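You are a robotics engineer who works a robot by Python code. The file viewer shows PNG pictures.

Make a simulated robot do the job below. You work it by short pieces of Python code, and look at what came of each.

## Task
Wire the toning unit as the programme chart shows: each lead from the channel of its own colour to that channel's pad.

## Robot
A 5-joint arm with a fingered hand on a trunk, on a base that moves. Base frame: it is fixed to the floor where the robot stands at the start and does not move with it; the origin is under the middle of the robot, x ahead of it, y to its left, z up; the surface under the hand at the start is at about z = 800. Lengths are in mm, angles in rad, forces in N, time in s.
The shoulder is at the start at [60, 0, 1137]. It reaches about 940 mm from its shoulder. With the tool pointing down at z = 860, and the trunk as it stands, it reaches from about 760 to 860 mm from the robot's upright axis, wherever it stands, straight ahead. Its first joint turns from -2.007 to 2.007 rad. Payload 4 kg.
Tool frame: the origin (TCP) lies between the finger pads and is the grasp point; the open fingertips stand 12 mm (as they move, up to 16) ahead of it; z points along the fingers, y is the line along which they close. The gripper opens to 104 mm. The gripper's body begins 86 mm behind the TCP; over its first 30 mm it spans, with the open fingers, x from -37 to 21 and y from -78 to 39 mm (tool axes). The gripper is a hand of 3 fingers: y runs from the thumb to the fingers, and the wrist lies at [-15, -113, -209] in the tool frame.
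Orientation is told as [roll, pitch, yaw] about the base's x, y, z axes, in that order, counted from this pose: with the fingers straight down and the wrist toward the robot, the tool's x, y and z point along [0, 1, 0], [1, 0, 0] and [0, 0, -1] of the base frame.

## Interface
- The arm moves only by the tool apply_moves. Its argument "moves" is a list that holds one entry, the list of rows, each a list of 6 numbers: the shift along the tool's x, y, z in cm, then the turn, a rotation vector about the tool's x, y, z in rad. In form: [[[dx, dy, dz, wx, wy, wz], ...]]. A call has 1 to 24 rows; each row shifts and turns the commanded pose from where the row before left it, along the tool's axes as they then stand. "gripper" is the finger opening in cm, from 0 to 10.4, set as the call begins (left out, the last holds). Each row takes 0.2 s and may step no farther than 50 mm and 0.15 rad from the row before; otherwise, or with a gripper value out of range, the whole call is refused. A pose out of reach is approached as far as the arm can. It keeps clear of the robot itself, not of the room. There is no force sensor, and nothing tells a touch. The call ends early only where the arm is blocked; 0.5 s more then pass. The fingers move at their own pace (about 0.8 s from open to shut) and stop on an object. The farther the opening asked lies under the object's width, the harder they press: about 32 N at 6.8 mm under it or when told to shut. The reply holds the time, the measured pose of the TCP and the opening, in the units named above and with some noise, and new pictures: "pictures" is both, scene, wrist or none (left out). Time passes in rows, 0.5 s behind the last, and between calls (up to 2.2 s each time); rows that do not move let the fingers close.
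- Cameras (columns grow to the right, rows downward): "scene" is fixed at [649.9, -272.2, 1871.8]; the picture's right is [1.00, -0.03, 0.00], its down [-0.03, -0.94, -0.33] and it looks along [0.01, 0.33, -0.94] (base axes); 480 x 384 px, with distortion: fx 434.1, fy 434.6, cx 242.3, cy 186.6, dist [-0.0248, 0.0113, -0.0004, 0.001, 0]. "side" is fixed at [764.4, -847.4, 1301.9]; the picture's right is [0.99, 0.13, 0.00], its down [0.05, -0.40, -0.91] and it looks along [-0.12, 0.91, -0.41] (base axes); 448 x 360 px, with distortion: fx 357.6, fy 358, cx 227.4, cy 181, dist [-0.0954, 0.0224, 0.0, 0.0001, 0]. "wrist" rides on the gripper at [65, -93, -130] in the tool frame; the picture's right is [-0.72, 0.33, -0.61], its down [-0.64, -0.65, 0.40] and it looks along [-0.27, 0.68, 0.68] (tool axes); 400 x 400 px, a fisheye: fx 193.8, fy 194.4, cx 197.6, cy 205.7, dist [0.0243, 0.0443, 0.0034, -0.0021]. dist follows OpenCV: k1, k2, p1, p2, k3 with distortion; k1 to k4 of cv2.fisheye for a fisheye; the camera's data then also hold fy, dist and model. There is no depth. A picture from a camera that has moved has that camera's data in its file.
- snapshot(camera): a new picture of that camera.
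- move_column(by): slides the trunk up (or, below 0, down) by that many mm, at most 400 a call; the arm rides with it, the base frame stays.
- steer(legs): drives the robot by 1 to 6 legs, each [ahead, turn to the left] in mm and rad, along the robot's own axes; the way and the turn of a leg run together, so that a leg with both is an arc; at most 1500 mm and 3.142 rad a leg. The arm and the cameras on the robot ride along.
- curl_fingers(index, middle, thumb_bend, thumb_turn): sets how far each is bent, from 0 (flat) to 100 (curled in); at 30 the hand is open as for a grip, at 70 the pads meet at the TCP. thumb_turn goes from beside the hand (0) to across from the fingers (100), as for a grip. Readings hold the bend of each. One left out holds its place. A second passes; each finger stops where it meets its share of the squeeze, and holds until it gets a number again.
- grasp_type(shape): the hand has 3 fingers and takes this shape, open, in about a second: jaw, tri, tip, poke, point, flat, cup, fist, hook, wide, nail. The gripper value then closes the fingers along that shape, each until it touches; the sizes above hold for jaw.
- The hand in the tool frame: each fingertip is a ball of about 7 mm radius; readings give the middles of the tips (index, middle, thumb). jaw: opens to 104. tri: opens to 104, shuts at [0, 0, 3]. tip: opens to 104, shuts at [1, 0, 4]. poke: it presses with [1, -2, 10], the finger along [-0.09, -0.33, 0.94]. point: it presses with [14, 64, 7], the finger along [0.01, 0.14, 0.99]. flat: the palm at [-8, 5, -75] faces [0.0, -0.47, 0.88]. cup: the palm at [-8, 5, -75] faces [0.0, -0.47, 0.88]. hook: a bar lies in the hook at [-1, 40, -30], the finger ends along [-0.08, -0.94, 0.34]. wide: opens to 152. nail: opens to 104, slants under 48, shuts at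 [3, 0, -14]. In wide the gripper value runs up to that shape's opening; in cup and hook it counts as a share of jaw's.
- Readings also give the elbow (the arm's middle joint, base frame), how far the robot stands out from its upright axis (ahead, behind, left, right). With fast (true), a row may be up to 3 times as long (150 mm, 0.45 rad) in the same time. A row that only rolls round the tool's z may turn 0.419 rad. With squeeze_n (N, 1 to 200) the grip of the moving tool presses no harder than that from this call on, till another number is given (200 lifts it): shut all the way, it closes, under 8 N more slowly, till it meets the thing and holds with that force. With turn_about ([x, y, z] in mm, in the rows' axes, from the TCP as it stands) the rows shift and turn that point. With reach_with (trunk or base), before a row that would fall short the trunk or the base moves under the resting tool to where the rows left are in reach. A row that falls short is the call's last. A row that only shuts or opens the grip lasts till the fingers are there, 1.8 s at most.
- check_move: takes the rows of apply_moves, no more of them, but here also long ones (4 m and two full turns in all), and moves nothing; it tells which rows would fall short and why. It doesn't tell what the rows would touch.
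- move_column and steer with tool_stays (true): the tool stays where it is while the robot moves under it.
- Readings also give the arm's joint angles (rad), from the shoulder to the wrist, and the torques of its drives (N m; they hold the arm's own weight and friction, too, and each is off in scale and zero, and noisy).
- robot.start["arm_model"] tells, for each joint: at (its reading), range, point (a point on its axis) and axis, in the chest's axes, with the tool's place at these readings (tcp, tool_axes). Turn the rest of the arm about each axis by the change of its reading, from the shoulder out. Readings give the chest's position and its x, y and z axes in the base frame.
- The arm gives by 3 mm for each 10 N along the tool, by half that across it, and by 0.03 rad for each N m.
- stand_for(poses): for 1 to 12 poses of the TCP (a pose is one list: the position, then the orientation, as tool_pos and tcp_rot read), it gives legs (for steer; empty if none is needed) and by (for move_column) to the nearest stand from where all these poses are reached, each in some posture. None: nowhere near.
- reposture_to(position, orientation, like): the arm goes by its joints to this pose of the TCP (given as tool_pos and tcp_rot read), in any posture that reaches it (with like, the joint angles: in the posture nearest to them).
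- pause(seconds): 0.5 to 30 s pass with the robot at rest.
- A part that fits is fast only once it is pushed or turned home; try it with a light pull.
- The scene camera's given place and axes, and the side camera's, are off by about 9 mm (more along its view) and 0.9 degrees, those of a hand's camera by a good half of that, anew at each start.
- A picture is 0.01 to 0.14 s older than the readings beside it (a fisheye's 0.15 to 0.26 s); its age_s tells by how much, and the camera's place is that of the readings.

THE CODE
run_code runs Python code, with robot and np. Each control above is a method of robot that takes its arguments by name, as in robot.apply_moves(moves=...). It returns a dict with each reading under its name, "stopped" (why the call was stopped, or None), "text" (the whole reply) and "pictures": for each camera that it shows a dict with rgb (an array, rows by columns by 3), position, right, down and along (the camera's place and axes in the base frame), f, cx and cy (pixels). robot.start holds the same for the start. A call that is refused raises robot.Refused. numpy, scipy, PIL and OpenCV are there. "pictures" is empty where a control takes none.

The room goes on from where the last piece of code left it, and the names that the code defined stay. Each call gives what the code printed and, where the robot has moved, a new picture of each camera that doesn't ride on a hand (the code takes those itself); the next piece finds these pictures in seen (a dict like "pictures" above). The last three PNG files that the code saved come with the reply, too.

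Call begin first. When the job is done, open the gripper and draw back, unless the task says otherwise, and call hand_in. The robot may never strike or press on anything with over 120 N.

Request:
begin()

```text
The code runs in /workdir/runs/start0.
time_s: 0.0
tool_pos: [564.1, 5.0, 1019.5]
tcp_rot: [-0.011, 0.0, -0.007]
width: 103.7
shape: jaw
bend: [30.0, 30.0, 30.0, 97.0]
fingertips: [[5.2, 57.9, 3.1], [-10.4, 58.6, 3.5], [-0.7, -58.6, 2.3]]
joint angles: [0.019, 0.241, 0.0, 2.131, 0.0, 0.124, -0.016]
joint torques: [-0.32, -12.6, 0.58, -5.0, -0.05, -0.7, 0.03]
elbow: [176.1, -3.2, 1457.2]
trunk travel left (down, up): [-650.0, 340.0]
robot x, y, heading: [-0.5, -0.7, -0.001]
stands out: [640.0, 286.0, 326.0, 326.0]
chest position: [-0.4, 0.0, 1136.4]
chest axes: [[1.0, 0.0, 0.0], [0.0, 1.0, -0.0001], [0.0, 0.0001, 1.0]]
at 0 s; pictures: scene, side
```

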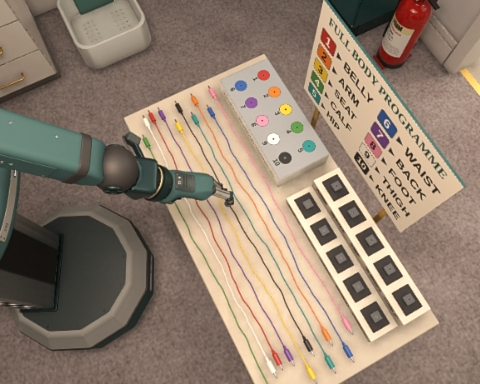

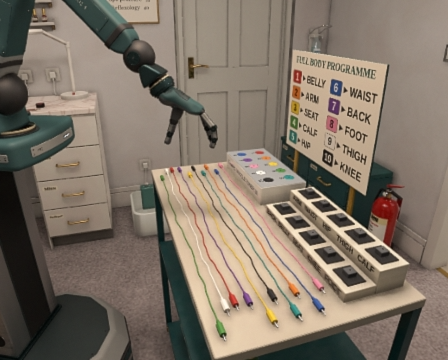

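```python
import pprint, cv2
from PIL import Image
s=robot.start
pprint.pprint({k:v for k,v in s.items() if k!='pictures'})
for k,p in s['pictures'].items():
    print(k,{a:b for a,b in p.items() if a!='rgb'})
def save(p,name,sc=3,crop=None):
    im=p['rgb'] if isinstance(p,dict) else p
    if crop: im=im[crop[1]:crop[3],crop[0]:crop[2]]
    im=cv2.resize(im,None,fx=sc,fy=sc,interpolation=cv2.INTER_CUBIC)
    Image.fromarray(im).save(name)
save(s['pictures']['scene'],'a.png');save(s['pictures']['side'],'b.png')
w=robot.snapshot(camera='wrist')
print(w['text'])
print({a:b for a,b in w['pictures']['wrist'].items() if a!='rgb'})
save(w['pictures']['wrist'],'c.png')
```

```text
{'arm_model': {'at': [0.01972, 0.24138, 0.0, 2.13105, 0.0, 0.12357, -0.01623],
               'axis': [[0.0, 0.0001, -1.0],
                        [0.0198, 0.9998, 0.0001],
                        [0.0, 0.0, 0.0],
                        [0.0198, 0.9998, 0.0001],
                        [0.0, 0.0, 0.0],
                        [0.0198, 0.9998, 0.0001],
                        [0.6017, -0.0118, -0.7987]],
               'point': [[60.0, -0.1, -99.9],
                         [60.0, -0.1, 0.1],
                         [84.3, -0.6, 98.9],
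                         [177.3, -2.4, 320.7],
                         [283.1, -4.5, 265.1],
                         [450.8, -7.8, 91.9],
                         [492.9, -8.7, 36.0]],
               'range': [[-1.95477, 1.95477],
                         [-0.31416, 2.70526],
                         [0.0, 0.0],
                         [0.03491, 2.56563],
                         [0.0, 0.0],
                         [-2.00713, 2.00713],
                         [-3.00197, 3.00197]],
               'slides': [False, False, False, False, False, False, False],
               'tcp': [564.3, 4.5, -117.5],
               'tool_axes': [[0.0068, 0.9999, -0.0097],
                             [1.0, -0.0068, -0.0001],
                             [-0.0002, -0.0097, -1.0]]},
 'bend': [30.0, 30.0, 30.0, 97.0],
 'chest axes': [[1.0, 0.0, 0.0], [0.0, 1.0, -0.0001], [0.0, 0.0001, 1.0]],
 'chest position': [-0.4, 0.0, 1136.4],
 'elbow': [176.1, -3.2, 1457.2],
 'fingertips': [[5.2, 57.9, 3.1], [-10.4, 58.6, 3.5], [-0.7, -58.6, 2.3]],
 'joint angles': [0.019, 0.241, 0.0, 2.131, 0.0, 0.124, -0.016],
 'joint torques': [-0.32, -12.6, 0.58, -5.0, -0.05, -0.7, 0.03],
 'robot x, y, heading': [-0.5, -0.7, -0.001],
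 'shape': 'jaw',
 'stands out': [640.0, 286.0, 326.0, 326.0],
 'stopped': None,
 'tcp_rot': [-0.011, 0.0, -0.007],
 'text': 'time_s: 0.0\n'
         'tool_pos: [564.1, 5.0, 1019.5]\n'
         'tcp_rot: [-0.011, 0.0, -0.007]\n'
         'width: 103.7\n'
         'shape: jaw\n'
         'bend: [30.0, 30.0, 30.0, 97.0]\n'
         'fingertips: [[5.2, 57.9, 3.1], [-10.4, 58.6, 3.5], [-0.7, -58.6, '
         '2.3]]\n'
         'joint angles: [0.019, 0.241, 0.0, 2.131, 0.0, 0.124, -0.016]\n'
         'joint torques: [-0.32, -12.6, 0.58, -5.0, -0.05, -0.7, 0.03]\n'
         'elbow: [176.1, -3.2, 1457.2]\n'
         'trunk travel left (down, up): [-650.0, 340.0]\n'
         'robot x, y, heading: [-0.5, -0.7, -0.001]\n'
         'stands out: [640.0, 286.0, 326.0, 326.0]\n'
         'chest position: [-0.4, 0.0, 1136.4]\n'
         'chest axes: [[1.0, 0.0, 0.0], [0.0, 1.0, -0.0001], [0.0, 0.0001, '
         '1.0]]',
 'time_s': 0.0,
 'tool_pos': [564.1, 5.0, 1019.5],
 'trunk travel left (down, up)': [-650.0, 340.0],
 'width': 103.7}
scene {'position': array([ 649.9, -272.2, 1871.8]), 'right': array([ 0.9994, -0.0349,  0.    ]), 'down': array([-0.0329, -0.9421, -0.3338]), 'along': array([ 0.0117,  0.3336, -0.9427]), 'f': 434.1, 'cx': 242.3, 'cy': 186.6, 'fy': 434.6, 'dist': array([-0.0248,  0.0113, -0.0004,  0.001 ,  0.    ]), 'model': 'radial', 'age_s': 0.013}
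wrist {'position': array([ 471.3,   70.9, 1149.3]), 'right': array([ 0.3227, -0.7143,  0.621 ]), 'down': array([-0.6567, -0.6414, -0.3966]), 'along': array([ 0.6817, -0.2798, -0.6761]), 'f': 193.8, 'cx': 197.6, 'cy': 205.7, 'fy': 194.4, 'dist': array([ 0.0243,  0.0443,  0.0034, -0.0021]), 'model': 'fisheye', 'age_s': 0.222}
side {'position': array([ 764.4, -847.4, 1301.9]), 'right': array([0.992 , 0.1263, 0.    ]), 'down': array([ 0.0512, -0.4019, -0.9142]), 'along': array([-0.1155,  0.9069, -0.4052]), 'f': 357.6, 'cx': 227.4, 'cy': 181.0, 'fy': 358.0, 'dist': array([-0.0954,  0.0224,  0.    ,  0.0001,  0.    ]), 'model': 'radial', 'age_s': 0.032}
taken
{'position': array([ 471.3,   70.9, 1149.3]), 'right': array([ 0.3227, -0.7143,  0.621 ]), 'down': array([-0.6567, -0.6414, -0.3966]), 'along': array([ 0.6817, -0.2798, -0.6761]), 'f': 193.8, 'cx': 197.6, 'cy': 205.7, 'fy': 194.4, 'dist': array([ 0.0243,  0.0443,  0.0034, -0.0021]), 'model': 'fisheye', 'age_s': 0.222}
at 0 s; pictures: a.png, b.png, c.png
```

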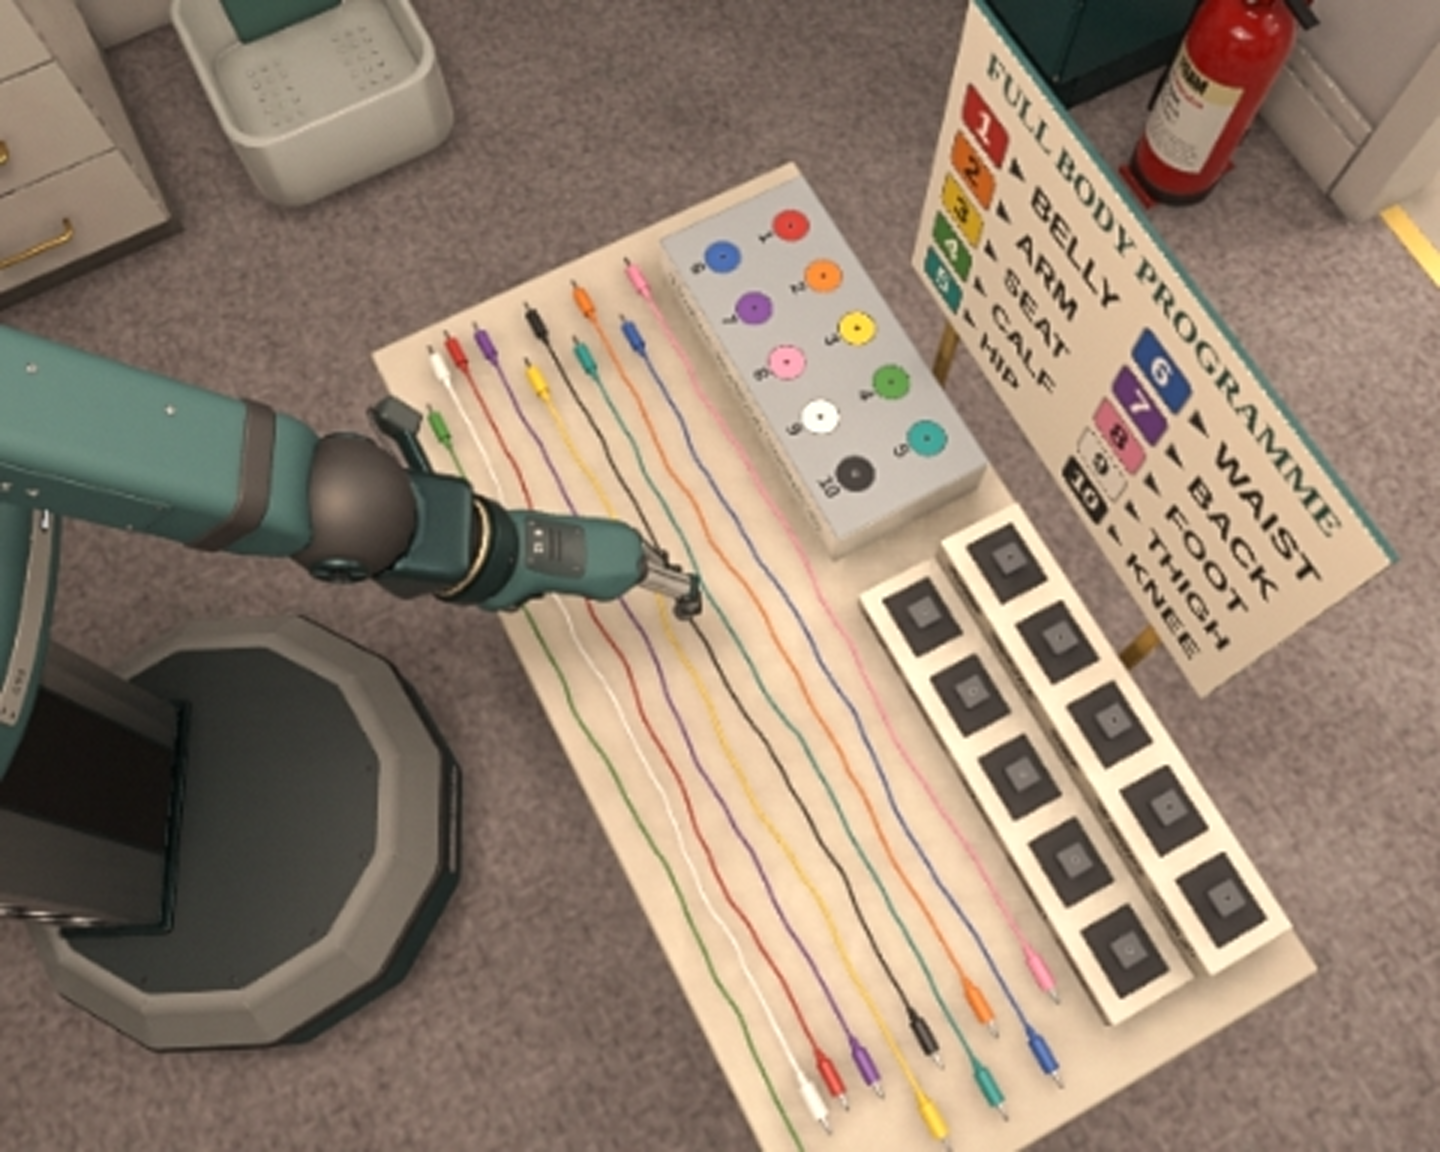

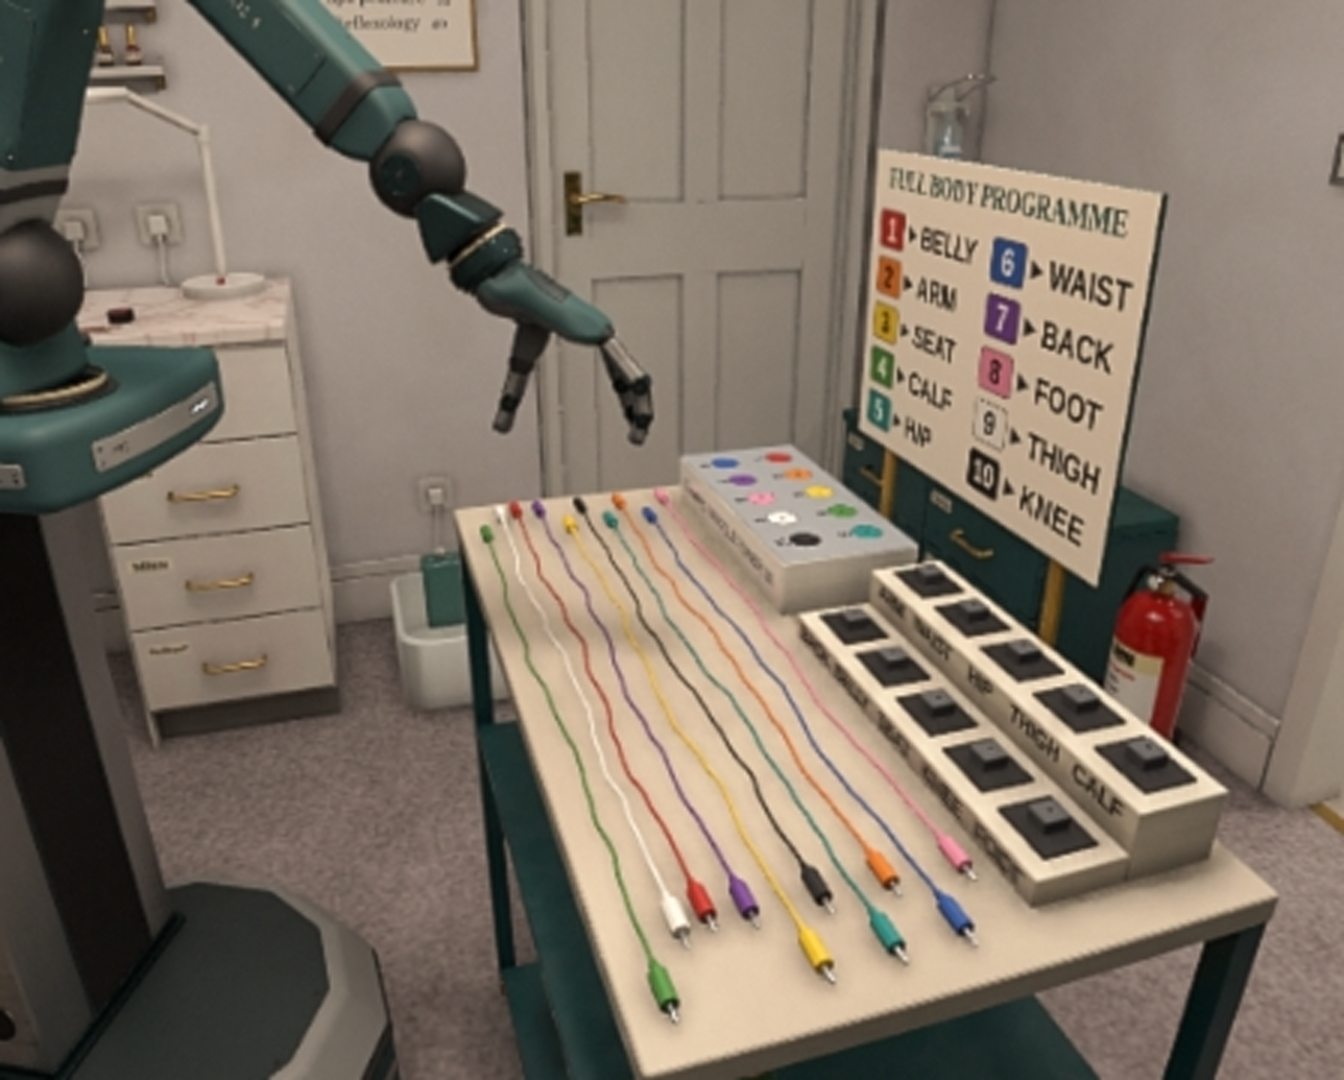

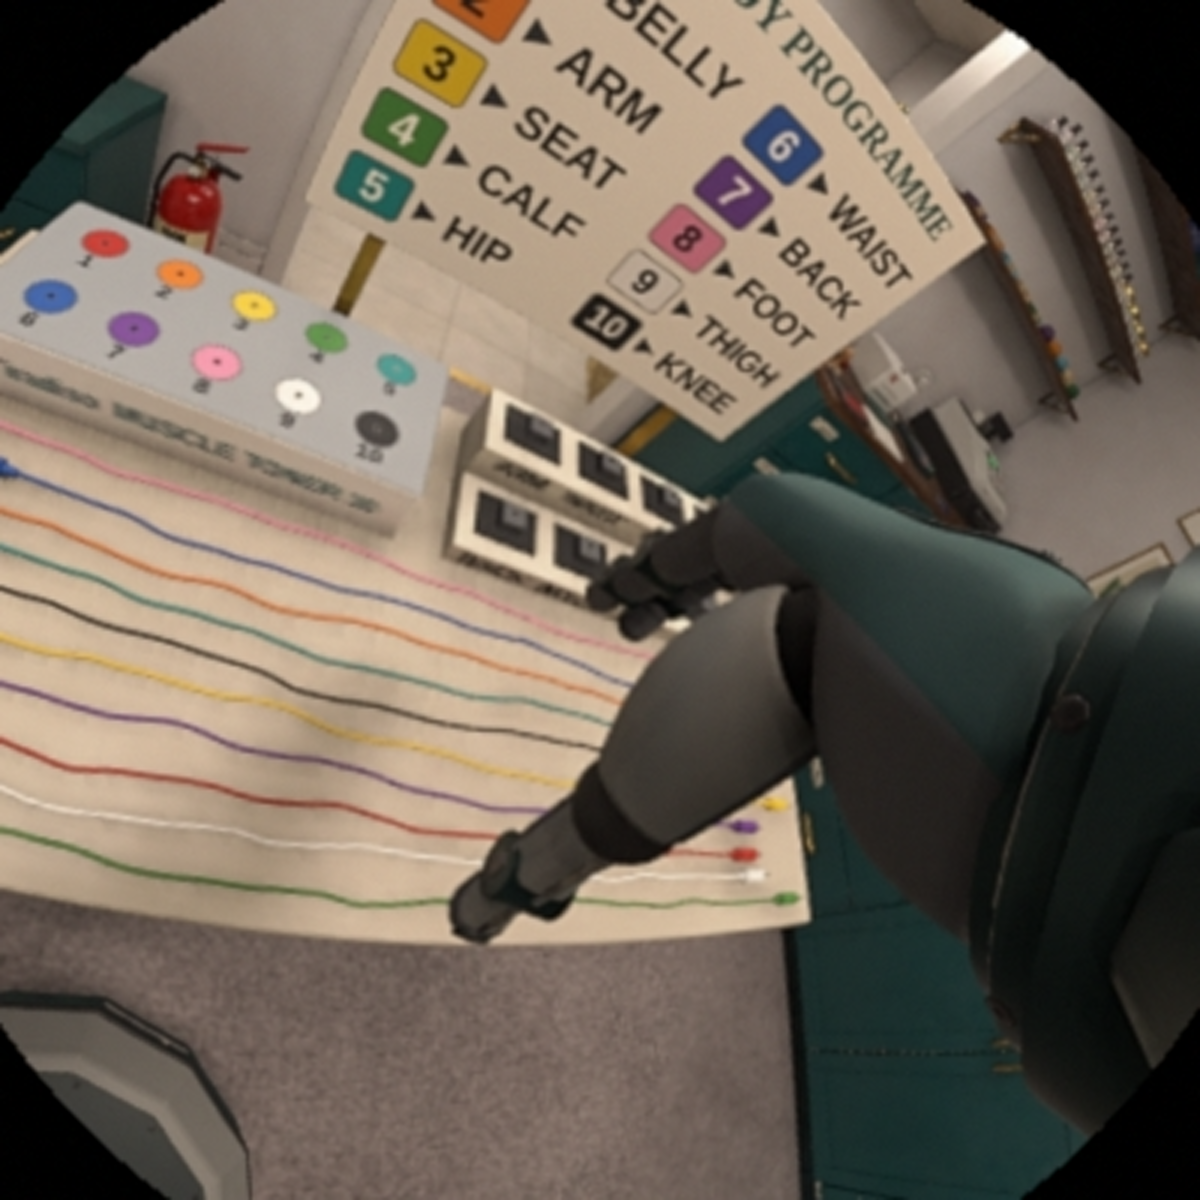

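```python
import time, os
print(os.cpu_count())
lib=r'''
import numpy as np, cv2, time
from PIL import Image
from scipy.spatial.transform import Rotation as Rot
from scipy.optimize import least_squares
np.set_printoptions(precision=3,suppress=True,linewidth=160)
A=np.array
R0=A([[0,1,0],[1,0,0],[0,0,-1.]]).T
def unit(v): v=A(v,float); return v/np.linalg.norm(v)
def rpy2R(r): return Rot.from_euler('xyz',r).as_matrix()@R0
def R2rpy(R): return Rot.from_matrix(R@R0.T).as_euler('xyz')
def rv(v): return Rot.from_rotvec(v).as_matrix()
def logR(R): return Rot.from_matrix(R).as_rotvec()
def camR(c):
    M=np.stack([c['right'],c['down'],c['along']],1); u,s,vt=np.linalg.svd(M); return u@vt
def projc(c,Q):
    Q=np.atleast_2d(Q); d=c['dist']
    if c['model']=='fisheye':
        r=np.hypot(Q[:,0],Q[:,1])+1e-12; t=np.arctan2(r,Q[:,2]); t2=t*t
        td=t*(1+t2*(d[0]+t2*(d[1]+t2*(d[2]+t2*d[3]))))
        x=Q[:,0]/r*td;y=Q[:,1]/r*td
    else:
        a=Q[:,0]/Q[:,2];b=Q[:,1]/Q[:,2];r2=a*a+b*b;k=1+r2*(d[0]+r2*(d[1]+r2*d[4]))
        x=a*k+2*d[2]*a*b+d[3]*(r2+2*a*a);y=b*k+d[2]*(r2+2*b*b)+2*d[3]*a*b
    return np.stack([c['f']*x+c['cx'],c['fy']*y+c['cy']],1)
def proj(c,P): return projc(c,(np.atleast_2d(P)-c['position'])@camR(c))
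def rayc(c,uv):
    uv=np.atleast_2d(A(uv,float)); d=c['dist']
    x=(uv[:,0]-c['cx'])/c['f'];y=(uv[:,1]-c['cy'])/c['fy']
    if c['model']=='fisheye':
        td=np.hypot(x,y)+1e-12;t=td.copy()
        for i in range(12):
            t2=t*t;f=t*(1+t2*(d[0]+t2*(d[1]+t2*(d[2]+t2*d[3]))))-td
            t=t-f/(1+t2*(3*d[0]+t2*(5*d[1]+t2*(7*d[2]+t2*9*d[3]))))
        return np.stack([x/td*np.sin(t),y/td*np.sin(t),np.cos(t)],1)
    a,b=x.copy(),y.copy()
    for i in range(15):
        r2=a*a+b*b;k=1+r2*(d[0]+r2*(d[1]+r2*d[4]))
        a,b=(x-2*d[2]*a*b-d[3]*(r2+2*a*a))/k,(y-d[2]*(r2+2*b*b)-2*d[3]*a*b)/k
    v=np.stack([a,b,np.ones_like(a)],1);return v/np.linalg.norm(v,axis=1)[:,None]
def ray(c,uv): return rayc(c,uv)@camR(c).T
def onz(c,uv,z):
    r=ray(c,uv);return c['position']+r*((z-c['position'][2])/r[:,2])[:,None]
def tri(obs):
    M=np.zeros((3,3));b=np.zeros(3)
    for c,uv in obs:
        r=ray(c,uv)[0];N=np.eye(3)-np.outer(r,r);M+=N;b+=N@c['position']
    P=np.linalg.solve(M,b);return P,[float(np.linalg.norm(proj(c,P)[0]-uv)) for c,uv in obs]
def save(p,name,sc=3,crop=None):
    im=p['rgb'] if isinstance(p,dict) else p
    if crop is not None: im=im[crop[1]:crop[3],crop[0]:crop[2]]
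    if sc!=1: im=cv2.resize(im,None,fx=sc,fy=sc,interpolation=cv2.INTER_CUBIC)
    Image.fromarray(im).save(name)
'''
open('lib1.py','w').write(lib);exec(lib)
SC=s['pictures']['scene'];SD=s['pictures']['side']
def u3(x,y): return A([(x+.5)/3-.5,(y+.5)/3-.5])
pts={'tFL':((372,355),(455,512)),'tBR':((1317,968),(1277,897)),'ch1':((790,225),(778,458)),'ch6':((722,257),(724,463)),'ch5':((927,438),(866,531)),'ch10':((855,473),(804,540)),
'padB1':((1010,557),(930,570)),'padB5':((1228,898),(1151,750)),'padF1':((925,612),(857,616)),'padF5':((1130,951),(1048,808)),
'pinkL':((637,278),(661,497)),'pinkR':((1040,970),(955,853)),'greenL':((440,428),(487,535)),'whiteR':((815,1103),(676,915))}
for k,(a,b) in pts.items(): print(k,tri([(SC,u3(*a)),(SD,u3(*b))]))
```

```text
2
tFL (array([339.635, 314.372, 809.866]), [1.3021759467151777, 0.9745883696016354])
tBR (array([1109.466, -248.458,  793.74 ]), [4.071838209914336, 4.577190261780091])
ch1 (array([726.029, 402.181, 866.064]), [1.2951720524485566, 0.9519066607647306])
ch6 (array([663.036, 369.405, 868.21 ]), [1.5088417878987694, 1.1173119324132643])
ch5 (array([829.125, 187.396, 866.135]), [2.2507835966284397, 1.8355569249733485])
ch10 (array([765.943, 157.572, 865.318]), [2.317412410995579, 1.912794450007967])
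padB1 (array([884.776,  74.38 , 877.916]), [2.508453582507088, 2.1698915837329102])
padB5 (array([1018.325, -198.485,  875.004]), [3.4289340800246633, 3.5924514560361334])
padF1 (array([818.337,  40.946, 842.607]), [2.2684447495844893, 2.0297628623693598])
padF5 (array([ 946.856, -232.745,  845.873]), [4.099453955934138, 4.479571447166045])
pinkL (array([583.861, 383.757, 814.68 ]), [1.4493988411868235, 1.0873838926651096])
pinkR (array([ 885.945, -243.42 ,  810.152]), [3.6673595373871026, 4.097901934166788])
greenL (array([405.965, 234.258, 817.449]), [1.7410235916741839, 1.357311086066519])
whiteR (array([ 703.875, -334.471,  818.483]), [4.140672944076757, 4.932600850534548])
at 0 s; pictures: none, as the robot has not moved
```

```python
lib2=r'''
am=robot.start['arm_model']
_Rt=A(am['tool_axes']).T; _u,_s,_v=np.linalg.svd(_Rt); _Rt=_u@_v
AX=unit(_Rt.T@A(am['axis'][6])); WR=_Rt.T@(A(am['point'][5])-A(am['tcp']))
TH0=np.arctan2(AX[1],AX[2]); AX=A([0,np.sin(TH0),np.cos(TH0)])
TA=np.radians(25.7)
def T2B(u,v,z=0): return A([u*np.cos(TA)-v*np.sin(TA),u*np.sin(TA)+v*np.cos(TA),z])
def B2T(p): p=A(p); return np.stack([p[...,0]*np.cos(TA)+p[...,1]*np.sin(TA),-p[...,0]*np.sin(TA)+p[...,1]*np.cos(TA),p[...,2]],-1)
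class St: pass
def upd(r):
    if 'tool_pos' in r:
        S.r=r; S.p=A(r['tool_pos']); S.R=rpy2R(r['tcp_rot']); S.q=A(r['joint angles'])
        S.ch=A(r['chest position']); S.cR=A(r['chest axes']).T; S.sh=S.ch+S.cR@A([60,0,0.])
    return r
def Rof(ph,th,ps): return rv([0,0,ph])@rv([0,-(th-TH0),0])@R0@rv(AX*ps)
def feas(p,th,ps,sh=None):
    sh=S.sh if sh is None else sh
    ph=np.arctan2(p[1]-sh[1],p[0]-sh[0])
    for i in range(30):
        R=Rof(ph,th,ps); W=p+R@WR-sh
        ph+= (-W[0]*np.sin(ph)+W[1]*np.cos(ph))/np.hypot(p[0]-sh[0],p[1]-sh[1])
    return Rof(ph,th,ps)
def thps(p,R,sh=None):
    sh=S.sh if sh is None else sh
    W=p+R@WR-sh; ph=np.arctan2(W[1],W[0]); a=R@AX
    th=np.arctan2(a[0]*np.cos(ph)+a[1]*np.sin(ph),-a[2])
    ps=logR(Rof(ph,th,0).T@R)@AX
    return th,ps
def ikq(p,R,sh=None):
    sh=S.sh if sh is None else sh
    th,ps=thps(p,R,sh); W=p+R@WR-sh; r=np.hypot(W[0],W[1]); D=np.hypot(r,W[2]); L1,L2=341.5,356.6
    hd=np.arctan2(S.cR[1,0],S.cR[0,0])
    q1=-((np.arctan2(W[1],W[0])-hd+np.pi)%(2*np.pi)-np.pi)
    if D>L1+L2: return None,D
    e=np.arccos((D*D-L1*L1-L2*L2)/(2*L1*L2)); a1=np.arctan2(r,W[2])-np.arctan2(L2*np.sin(e),L1+L2*np.cos(e))
    return A([q1,a1-0.3505+0.24138,e-(2.2674-0.3505)+2.13105,(np.pi-th)-(a1+e)-(2.4960-2.2674)+0.12357,ps]),D
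def rows_from(poses,p0,Ra):
    rows=[]
    for p,R in poses:
        rows.append([float(x) for x in list(Ra.T@(p-p0)/10)+list(logR(Ra.T@R))]); p0,Ra=p,R
    return rows
def show():
    th,ps=thps(S.p,S.R); r=S.r
    print('t',r['time_s'],'T',B2T(S.p).round(1),'th,ps',np.degrees([th,ps]).round(1),'w',r['width'],'q',S.q[[0,1,3,5,6]],'chz',S.ch[2],'stop',r.get('stopped'))
'''
open('lib2.py','w').write(lib2);exec(lib2)
S=St();upd(s);print(AX,WR,np.degrees(TH0));show();print(ikq(S.p,S.R))
# noise of readings
rs=[robot.pause(seconds=0.5) for i in range(6)]
for r in rs: print(r['tool_pos'],r['tcp_rot'],r['joint angles'],r['robot x, y, heading'],r['chest position'])
upd(rs[-1])
th,ps=thps(S.p,S.R)
p0=S.p.copy();Ra=S.R.copy()
poses=[(p0+A([0,20.*i,5.*i]),feas(p0+A([0,20.*i,5.*i]),th,ps)) for i in range(1,6)]
rows=rows_from(poses,p0,Ra)
print(robot.check_move(moves=[rows]))
t=time.time();r=upd(robot.apply_moves(moves=[rows]));print(time.time()-t);print(r['text'])
print(poses[-1][0],R2rpy(poses[-1][1]))
```

```text
[0.    0.602 0.799] [ -15.102 -113.438 -209.25 ] 37.00097012098618
t 0.0 T [ 510.5 -240.1 1019.5] th,ps [37.  -0.9] w 103.7 q [ 0.019  0.241  2.131  0.124 -0.016] chz 1136.4 stop None
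(array([ 0.018,  0.241,  2.13 ,  0.125, -0.015]), np.float64(401.8300559904398))
[564.1, 5.1, 1019.5] [-0.011, 0.0, -0.007] [0.019, 0.241, 0.0, 2.131, 0.0, 0.124, -0.016] [-0.5, -0.7, -0.001] [-0.4, 0.0, 1136.4]
[564.1, 5.0, 1019.5] [-0.011, 0.0, -0.007] [0.019, 0.241, 0.0, 2.131, 0.0, 0.124, -0.016] [-0.5, -0.7, -0.001] [-0.4, 0.0, 1136.4]
[564.1, 5.0, 1019.5] [-0.011, 0.0, -0.007] [0.019, 0.241, 0.0, 2.131, 0.0, 0.124, -0.016] [-0.5, -0.7, -0.001] [-0.4, 0.0, 1136.4]
[564.1, 5.0, 1019.5] [-0.011, 0.0, -0.007] [0.019, 0.241, 0.0, 2.131, 0.0, 0.124, -0.016] [-0.5, -0.7, -0.001] [-0.4, 0.0, 1136.4]
[564.1, 5.0, 1019.5] [-0.011, 0.0, -0.007] [0.019, 0.241, 0.0, 2.131, 0.0, 0.124, -0.016] [-0.5, -0.7, -0.001] [-0.4, 0.0, 1136.4]
[564.1, 5.0, 1019.5] [-0.011, 0.0, -0.007] [0.019, 0.241, 0.0, 2.131, 0.0, 0.124, -0.016] [-0.5, -0.7, -0.001] [-0.4, 0.0, 1136.4]
{'stopped': None, 'text': 'every row is in reach\nfingertips at the last pose, as now bent (base frame): [[620.0, 121.0, 1042.0], [624.0, 105.0, 1041.0], [506.0, 93.0, 1043.0]]', 'every row is in reach': '', 'fingertips at the last pose, as now bent (base frame)': [[620.0, 121.0, 1042.0], [624.0, 105.0, 1041.0], [506.0, 93.0, 1043.0]], 'pictures': {}}
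1.2531712055206299
time_s: 4.4
tool_pos: [563.8, 102.6, 1045.5]
tcp_rot: [-0.011, 0.001, 0.185]
width: 103.7
shape: jaw
bend: [30.0, 30.0, 30.0, 97.0]
fingertips: [[5.2, 57.9, 3.1], [-10.4, 58.6, 3.5], [-0.7, -58.6, 2.3]]
joint angles: [-0.175, 0.218, 0.0, 2.072, 0.0, 0.206, -0.017]
joint torques: [-0.89, -13.11, 0.67, -5.18, -0.02, -0.75, 0.06]
elbow: [167.8, 20.3, 1459.0]
joints allow a turn about the tool's z of: [0.0, 0.0]
trunk travel left (down, up): [-650.0, 340.0]
robot x, y, heading: [-0.5, -0.7, -0.001]
stands out: [642.0, 286.0, 326.0, 326.0]
chest position: [-0.3, 0.1, 1136.4]
chest axes: [[1.0, 0.0, -0.0001], [0.0, 1.0, -0.0002], [0.0001, 0.0002, 1.0]]
[ 564.1  105.  1044.5] [-0.009 -0.     0.189]
at 4 s; pictures: scene, side
```

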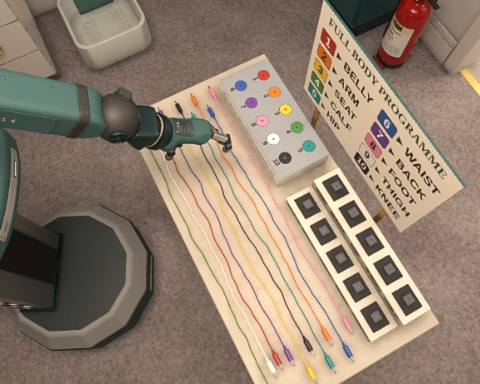

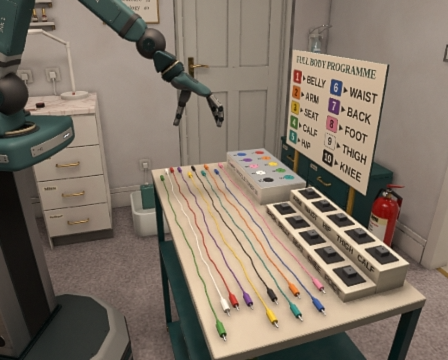

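```python
def pr(r): print(r['time_s'],r['tool_pos'],r['tcp_rot'],r['joint angles'],r['stopped'])
pr(robot.pause(seconds=0.5));pr(robot.pause(seconds=1))
for i in range(3): pr(robot.apply_moves(moves=[[[0]*6]]))
for i in range(4): pr(robot.apply_moves(moves=[[[0,0,-0.05,0,0,0]]]))
for i in range(4): pr(robot.apply_moves(moves=[[[0,0.05,0,0,0,0]]]))
for i in range(4): pr(robot.apply_moves(moves=[[[-0.05,0,0,0,0,0]]]))
upd(robot.pause(seconds=1));pr(S.r)
```

```text
4.9 [564.7, 103.8, 1044.7] [-0.009, 0.001, 0.185] [-0.176, 0.22, 0.0, 2.072, 0.0, 0.206, -0.014] None
5.9 [564.7, 103.9, 1044.6] [-0.009, 0.001, 0.185] [-0.176, 0.22, 0.0, 2.072, 0.0, 0.206, -0.014] None
6.2 [564.7, 103.9, 1044.6] [-0.009, 0.001, 0.185] [-0.176, 0.22, 0.0, 2.072, 0.0, 0.206, -0.014] None
6.5 [564.7, 103.9, 1044.6] [-0.009, 0.001, 0.185] [-0.176, 0.22, 0.0, 2.072, 0.0, 0.206, -0.014] None
6.8 [564.7, 103.9, 1044.6] [-0.009, 0.001, 0.185] [-0.176, 0.22, 0.0, 2.072, 0.0, 0.206, -0.014] None
7.4 [563.4, 105.2, 1044.9] [-0.009, 0.0, 0.188] [-0.176, 0.215, 0.0, 2.075, 0.0, 0.206, -0.014] None
7.6 [563.5, 105.2, 1044.7] [-0.009, 0.001, 0.188] [-0.176, 0.215, 0.0, 2.075, 0.0, 0.208, -0.014] None
8.0 [563.3, 105.3, 1045.9] [-0.009, 0.001, 0.188] [-0.176, 0.216, 0.0, 2.07, 0.0, 0.211, -0.014] None
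8.3 [563.3, 105.3, 1045.9] [-0.009, 0.001, 0.188] [-0.176, 0.216, 0.0, 2.07, 0.0, 0.211, -0.014] None
8.6 [563.3, 105.3, 1045.9] [-0.009, 0.001, 0.188] [-0.176, 0.216, 0.0, 2.07, 0.0, 0.211, -0.014] None
9.1 [564.5, 105.7, 1045.9] [-0.009, 0.001, 0.188] [-0.176, 0.22, 0.0, 2.066, 0.0, 0.211, -0.014] None
9.4 [564.5, 105.6, 1046.0] [-0.008, 0.002, 0.188] [-0.176, 0.22, 0.0, 2.066, 0.0, 0.211, -0.014] None
9.9 [565.2, 105.7, 1046.1] [-0.008, 0.002, 0.188] [-0.176, 0.222, 0.0, 2.063, 0.0, 0.211, -0.014] None
10.2 [565.1, 105.7, 1046.2] [-0.008, 0.002, 0.188] [-0.176, 0.222, 0.0, 2.063, 0.0, 0.211, -0.014] None
10.7 [565.5, 104.3, 1045.2] [-0.008, 0.002, 0.188] [-0.175, 0.222, 0.0, 2.063, 0.0, 0.211, -0.016] None
11.0 [565.5, 104.3, 1045.2] [-0.01, 0.002, 0.188] [-0.175, 0.222, 0.0, 2.063, 0.0, 0.211, -0.016] None
11.3 [565.5, 104.3, 1045.2] [-0.01, 0.002, 0.188] [-0.175, 0.222, 0.0, 2.063, 0.0, 0.211, -0.016] None
12.3 [565.5, 104.3, 1045.2] [-0.01, 0.002, 0.188] [-0.175, 0.222, 0.0, 2.063, 0.0, 0.211, -0.016] None
at 12 s; pictures: scene, side
```

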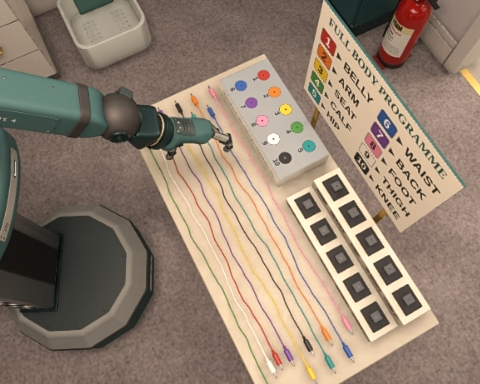

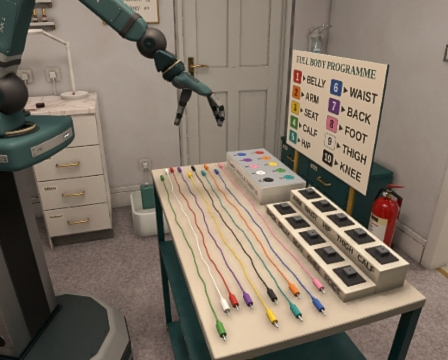

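```python
lib3=r'''
def sync():
    S.cp=S.p.copy(); S.cR_=feas(S.p,*thps(S.p,S.R))
def send(poses,**kw):
    r=None
    for i in range(0,len(poses),24):
        ch=poses[i:i+24]
        r=upd(robot.apply_moves(moves=[rows_from(ch,S.cp,S.cR_)],**kw)); kw.pop('gripper',None)
        S.cp,S.cR_=ch[-1][0].copy(),ch[-1][1].copy()
        if r['stopped'] or 'short' in r['text']:
            print('!!',r['text']); raise RuntimeError('stopped')
    return r
def path(p0,t0,s0,p1,t1,s1,step=35,ast=0.1):
    n=int(max(1,np.ceil(np.linalg.norm(p1-p0)/step),np.ceil(np.linalg.norm(logR(feas(p0,t0,s0).T@feas(p1,t1,s1)))/ast),np.ceil(np.hypot(t1-t0,s1-s0)/ast)))
    out=[]
    for i in range(1,n+1):
        k=i/n; p=p0+(p1-p0)*k; out.append((p,feas(p,t0+(t1-t0)*k,s0+(s1-s0)*k)))
    return out
QL=A([[-1.95,1.95],[-0.31,2.70],[0.06,2.56],[-2.0,2.0],[-3.0,3.0]])
def okq(p,R):
    q,D=ikq(p,R)
    return q is not None and (q>QL[:,0]).all() and (q<QL[:,1]).all()
def go(p,th=None,ps=None,step=35,ast=0.1,**kw):
    t0,s0=thps(S.cp,S.cR_); p=A(p,float)
    th=t0 if th is None else th; ps=s0 if ps is None else ps
    P=path(S.cp,t0,s0,p,th,ps,step,ast)
    for a,b in P:
        if not okq(a,b): raise RuntimeError('unreachable %s %s'%(B2T(a),ikq(a,b)))
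    return send(P,**kw)
def wait(t=0.5): return upd(robot.pause(seconds=t))
def snap(c='wrist'):
    p=robot.snapshot(camera=c)['pictures'][c]; p=dict(p); p['tp']=S.p.copy();p['tR']=S.R.copy();p['q']=S.q.copy(); return p
def tile(ims,name,cols=None,sc=1):
    ims=[cv2.resize(i,None,fx=sc,fy=sc,interpolation=cv2.INTER_CUBIC) if sc!=1 else i for i in ims]
    cols=cols or len(ims); h=max(i.shape[0] for i in ims); w=max(i.shape[1] for i in ims); rows=-(-len(ims)//cols)
    o=np.zeros((h*rows,w*cols,3),np.uint8)
    for k,i in enumerate(ims): o[k//cols*h:k//cols*h+i.shape[0],k%cols*w:k%cols*w+i.shape[1]]=i
    Image.fromarray(o).save(name)
def crop(c,uv,r,sc=1):
    im=c['rgb'] if isinstance(c,dict) else c
    n=int(2*r*sc); M=A([[1/sc,0,uv[0]-r+0.5/sc],[0,1/sc,uv[1]-r+0.5/sc]])
    return cv2.warpAffine(im,M,(n,n),flags=cv2.INTER_CUBIC|cv2.WARP_INVERSE_MAP)
D=np.radians
'''
open('lib3.py','w').write(lib3);exec(lib3)
S.cR_=poses[-1][1].copy();S.cp=poses[-1][0]+S.cR_@A([-2,2,-2.])
go(A([620,-380,1120.]),D(37),0);wait();show();print(S.p)
W=[];Sd=[]
for sh in ['jaw','tri','tip','nail']:
    upd(robot.grasp_type(shape=sh))
    r=upd(robot.apply_moves(moves=[[[0]*6]],gripper=1.4));r=wait()
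    print(sh,r['width'],r['bend'],r['fingertips'])
    W.append(snap()['rgb']);c=snap('side');Sd.append(crop(c,proj(c,S.p+A([0,0,40]))[0],60,4))
tile(W,'a.png',2,2);tile(Sd,'b.png',2)
```

```text
t 16.3 T [ 394.2 -611.  1120.9] th,ps [36.9  0.1] w 103.7 q [0.62  0.569 1.312 0.618 0.   ] chz 1136.4 stop None
[ 620.2 -379.6 1120.9]
jaw 15.3 [65.0, 65.0, 64.0, 100.0] [[6.1, 14.2, 3.7], [-11.3, 14.2, 4.1], [-0.4, -14.7, 2.7]]
tri 15.2 [65.0, 65.0, 64.0, 100.0] [[8.4, 14.2, 4.8], [-9.1, 14.1, 2.1], [0.0, -15.1, 3.8]]
tip 12.8 [64.0, 93.0, 66.0, 100.0] [[-0.5, 14.2, 3.7], [-8.7, -3.6, -47.6], [-0.5, -15.0, 3.0]]
nail 14.0 [73.0, 93.0, 50.0, 100.0] [[3.2, 13.8, -14.2], [-9.0, -2.6, -47.0], [2.6, -14.4, -14.9]]
at 30 s; pictures: scene, side, a.png, b.png
```

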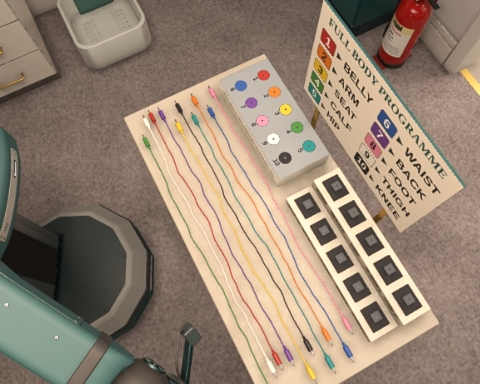

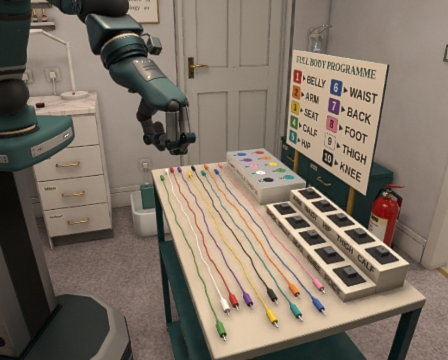

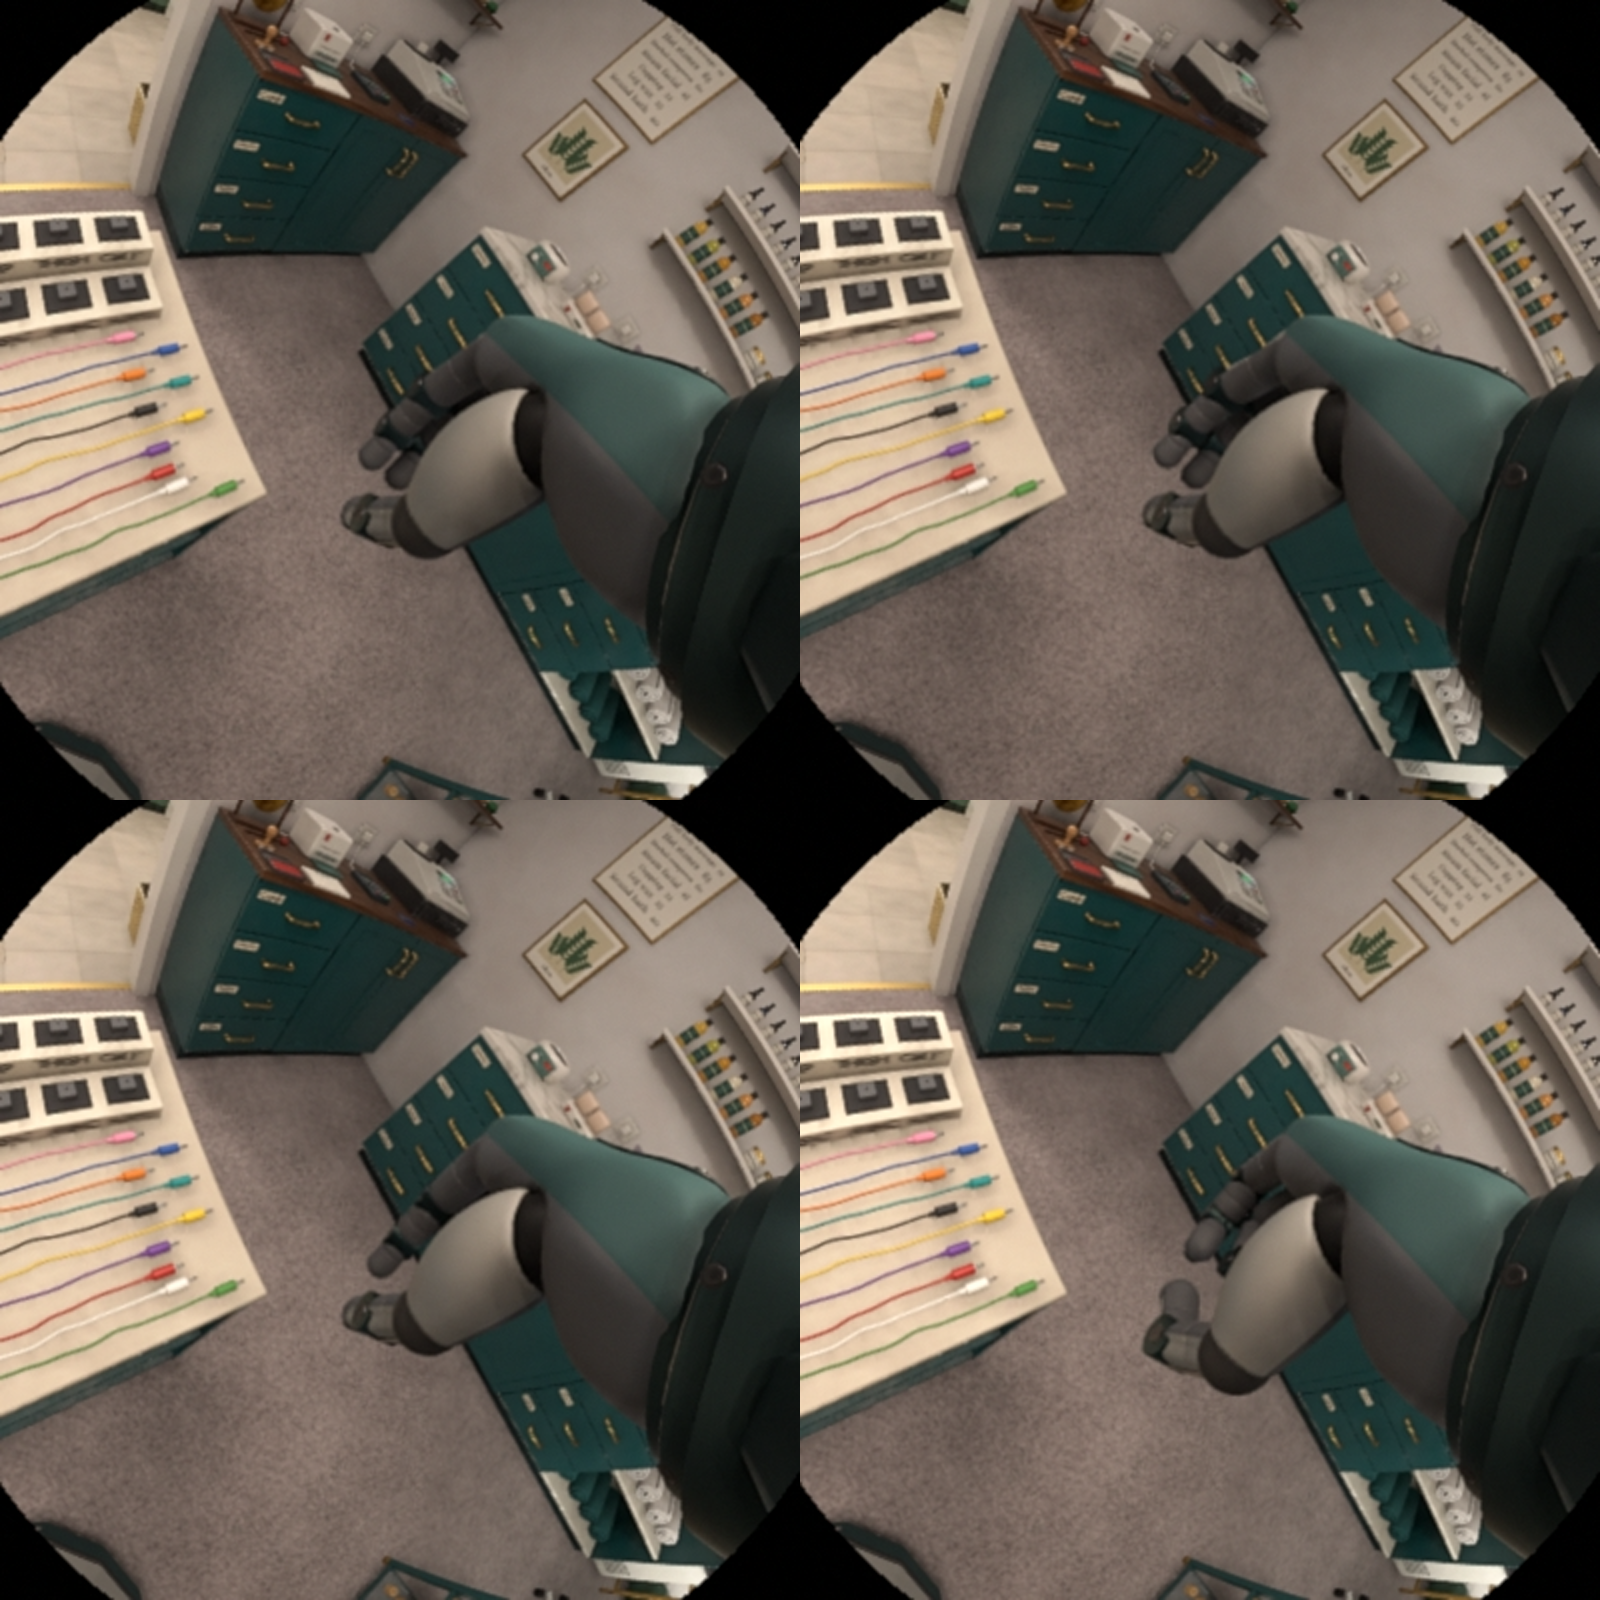

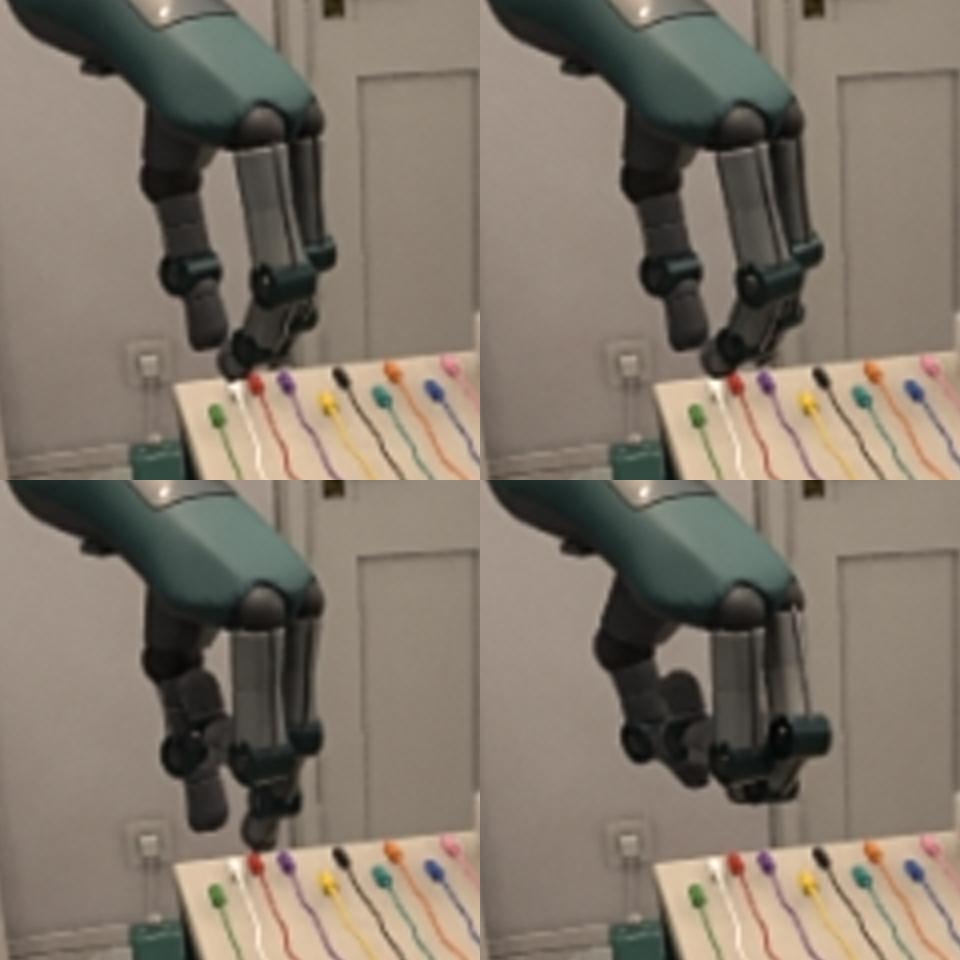

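```python
for k,(a,b) in {'TR':((1395,560),(1165,193)),'BR':((1203,695),(1098,586)),'BL':((912,262),(860,428))}.items(): print(k,B2T(tri([(SC,u3(*a)),(SD,u3(*b))])[0]))
upd(robot.grasp_type(shape='tip'));upd(robot.apply_moves(moves=[[[0]*6]],gripper=3.0))
SC0=seen['scene'];SD0=seen['side']
V=[]
for (u,v,z,th,ps) in [(620,-200,1020,37,0),(720,-200,960,37,0),(740,-120,930,50,-40),(740,-60,930,50,40),(700,-150,940,20,-20),(720,0,950,30,-50),(740,-200,930,55,-60),(740,-150,930,55,60),(650,-100,1000,10,20)]:
    try: go(T2B(u,v,z),D(th),D(ps))
    except RuntimeError as e: print(e); continue
    wait(1);show();V.append(snap())
tile([c['rgb'] for c in V],'a.png',3,1.3)
for c in V: print(c['tR'].T@(c['position']-c['tp']), logR((V[0]['tR'].T@camR(V[0])).T@c['tR'].T@camR(c)))
```

```text
TR [ 877.691 -486.503 1233.401]
BR [ 878.34  -486.068  932.716]
BL [875.526 -70.798 936.097]
t 37.2 T [ 619.7 -200.7 1021.1] th,ps [36.9 -0.2] w 28.6 q [-0.124  0.449  1.808  0.243 -0.002] chz 1136.4 stop None
t 39.7 T [ 720.2 -200.   961.4] th,ps [36.8 -0.1] w 28.6 q [-0.171  0.789  1.41   0.3    0.002] chz 1136.4 stop None
t 42.9 T [ 741.9 -120.7  929.2] th,ps [ 50.2 -39.9] w 28.6 q [-0.328  0.801  1.602 -0.136 -0.698] chz 1136.4 stop None
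t 47.0 T [739.8 -60.6 930.8] th,ps [50.1 40.2] w 28.6 q [-0.349  0.789  1.682 -0.202  0.702] chz 1136.4 stop None
t 50.8 T [ 700.7 -152.1  940.3] th,ps [ 20.2 -20. ] w 28.6 q [-0.253  0.892  1.204  0.693 -0.347] chz 1136.4 stop None
t 53.9 T [720.5  -0.3 951.6] th,ps [ 30.2 -49.8] w 28.6 q [-0.513  0.794  1.396  0.426 -0.869] chz 1136.4 stop None
t 56.4 T [ 739.3 -199.4  930.1] th,ps [ 54.8 -59.9] w 28.6 q [-0.232  0.829  1.616 -0.26  -1.044] chz 1136.4 stop None
t 62.3 T [ 739.5 -150.9  929.1] th,ps [55.  59.9] w 28.6 q [-0.215  0.826  1.714 -0.36   1.047] chz 1136.4 stop None
t 65.9 T [ 649.4 -100.8 1000.4] th,ps [10.  19.8] w 28.6 q [-0.279  0.73   1.314  0.925  0.347] chz 1136.4 stop None
[  64.903  -92.955 -130.944] [ 0. -0. -0.]
[  65.996  -92.254 -131.024] [0.004 0.    0.003]
[  64.663  -94.129 -130.734] [ 0.003 -0.002 -0.002]
[  65.662  -92.012 -130.442] [ 0.001 -0.     0.001]
[  64.771  -93.774 -130.361] [ 0.005  0.001 -0.   ]
[  63.794  -93.224 -130.587] [ 0.005 -0.003  0.   ]
[  64.792  -93.108 -130.814] [ 0.004 -0.001  0.003]
[  66.887  -92.706 -131.413] [ 0.004 -0.001  0.   ]
[  64.344  -92.873 -129.821] [ 0.001  0.002 -0.   ]
at 66 s; pictures: scene, side, a.png
```

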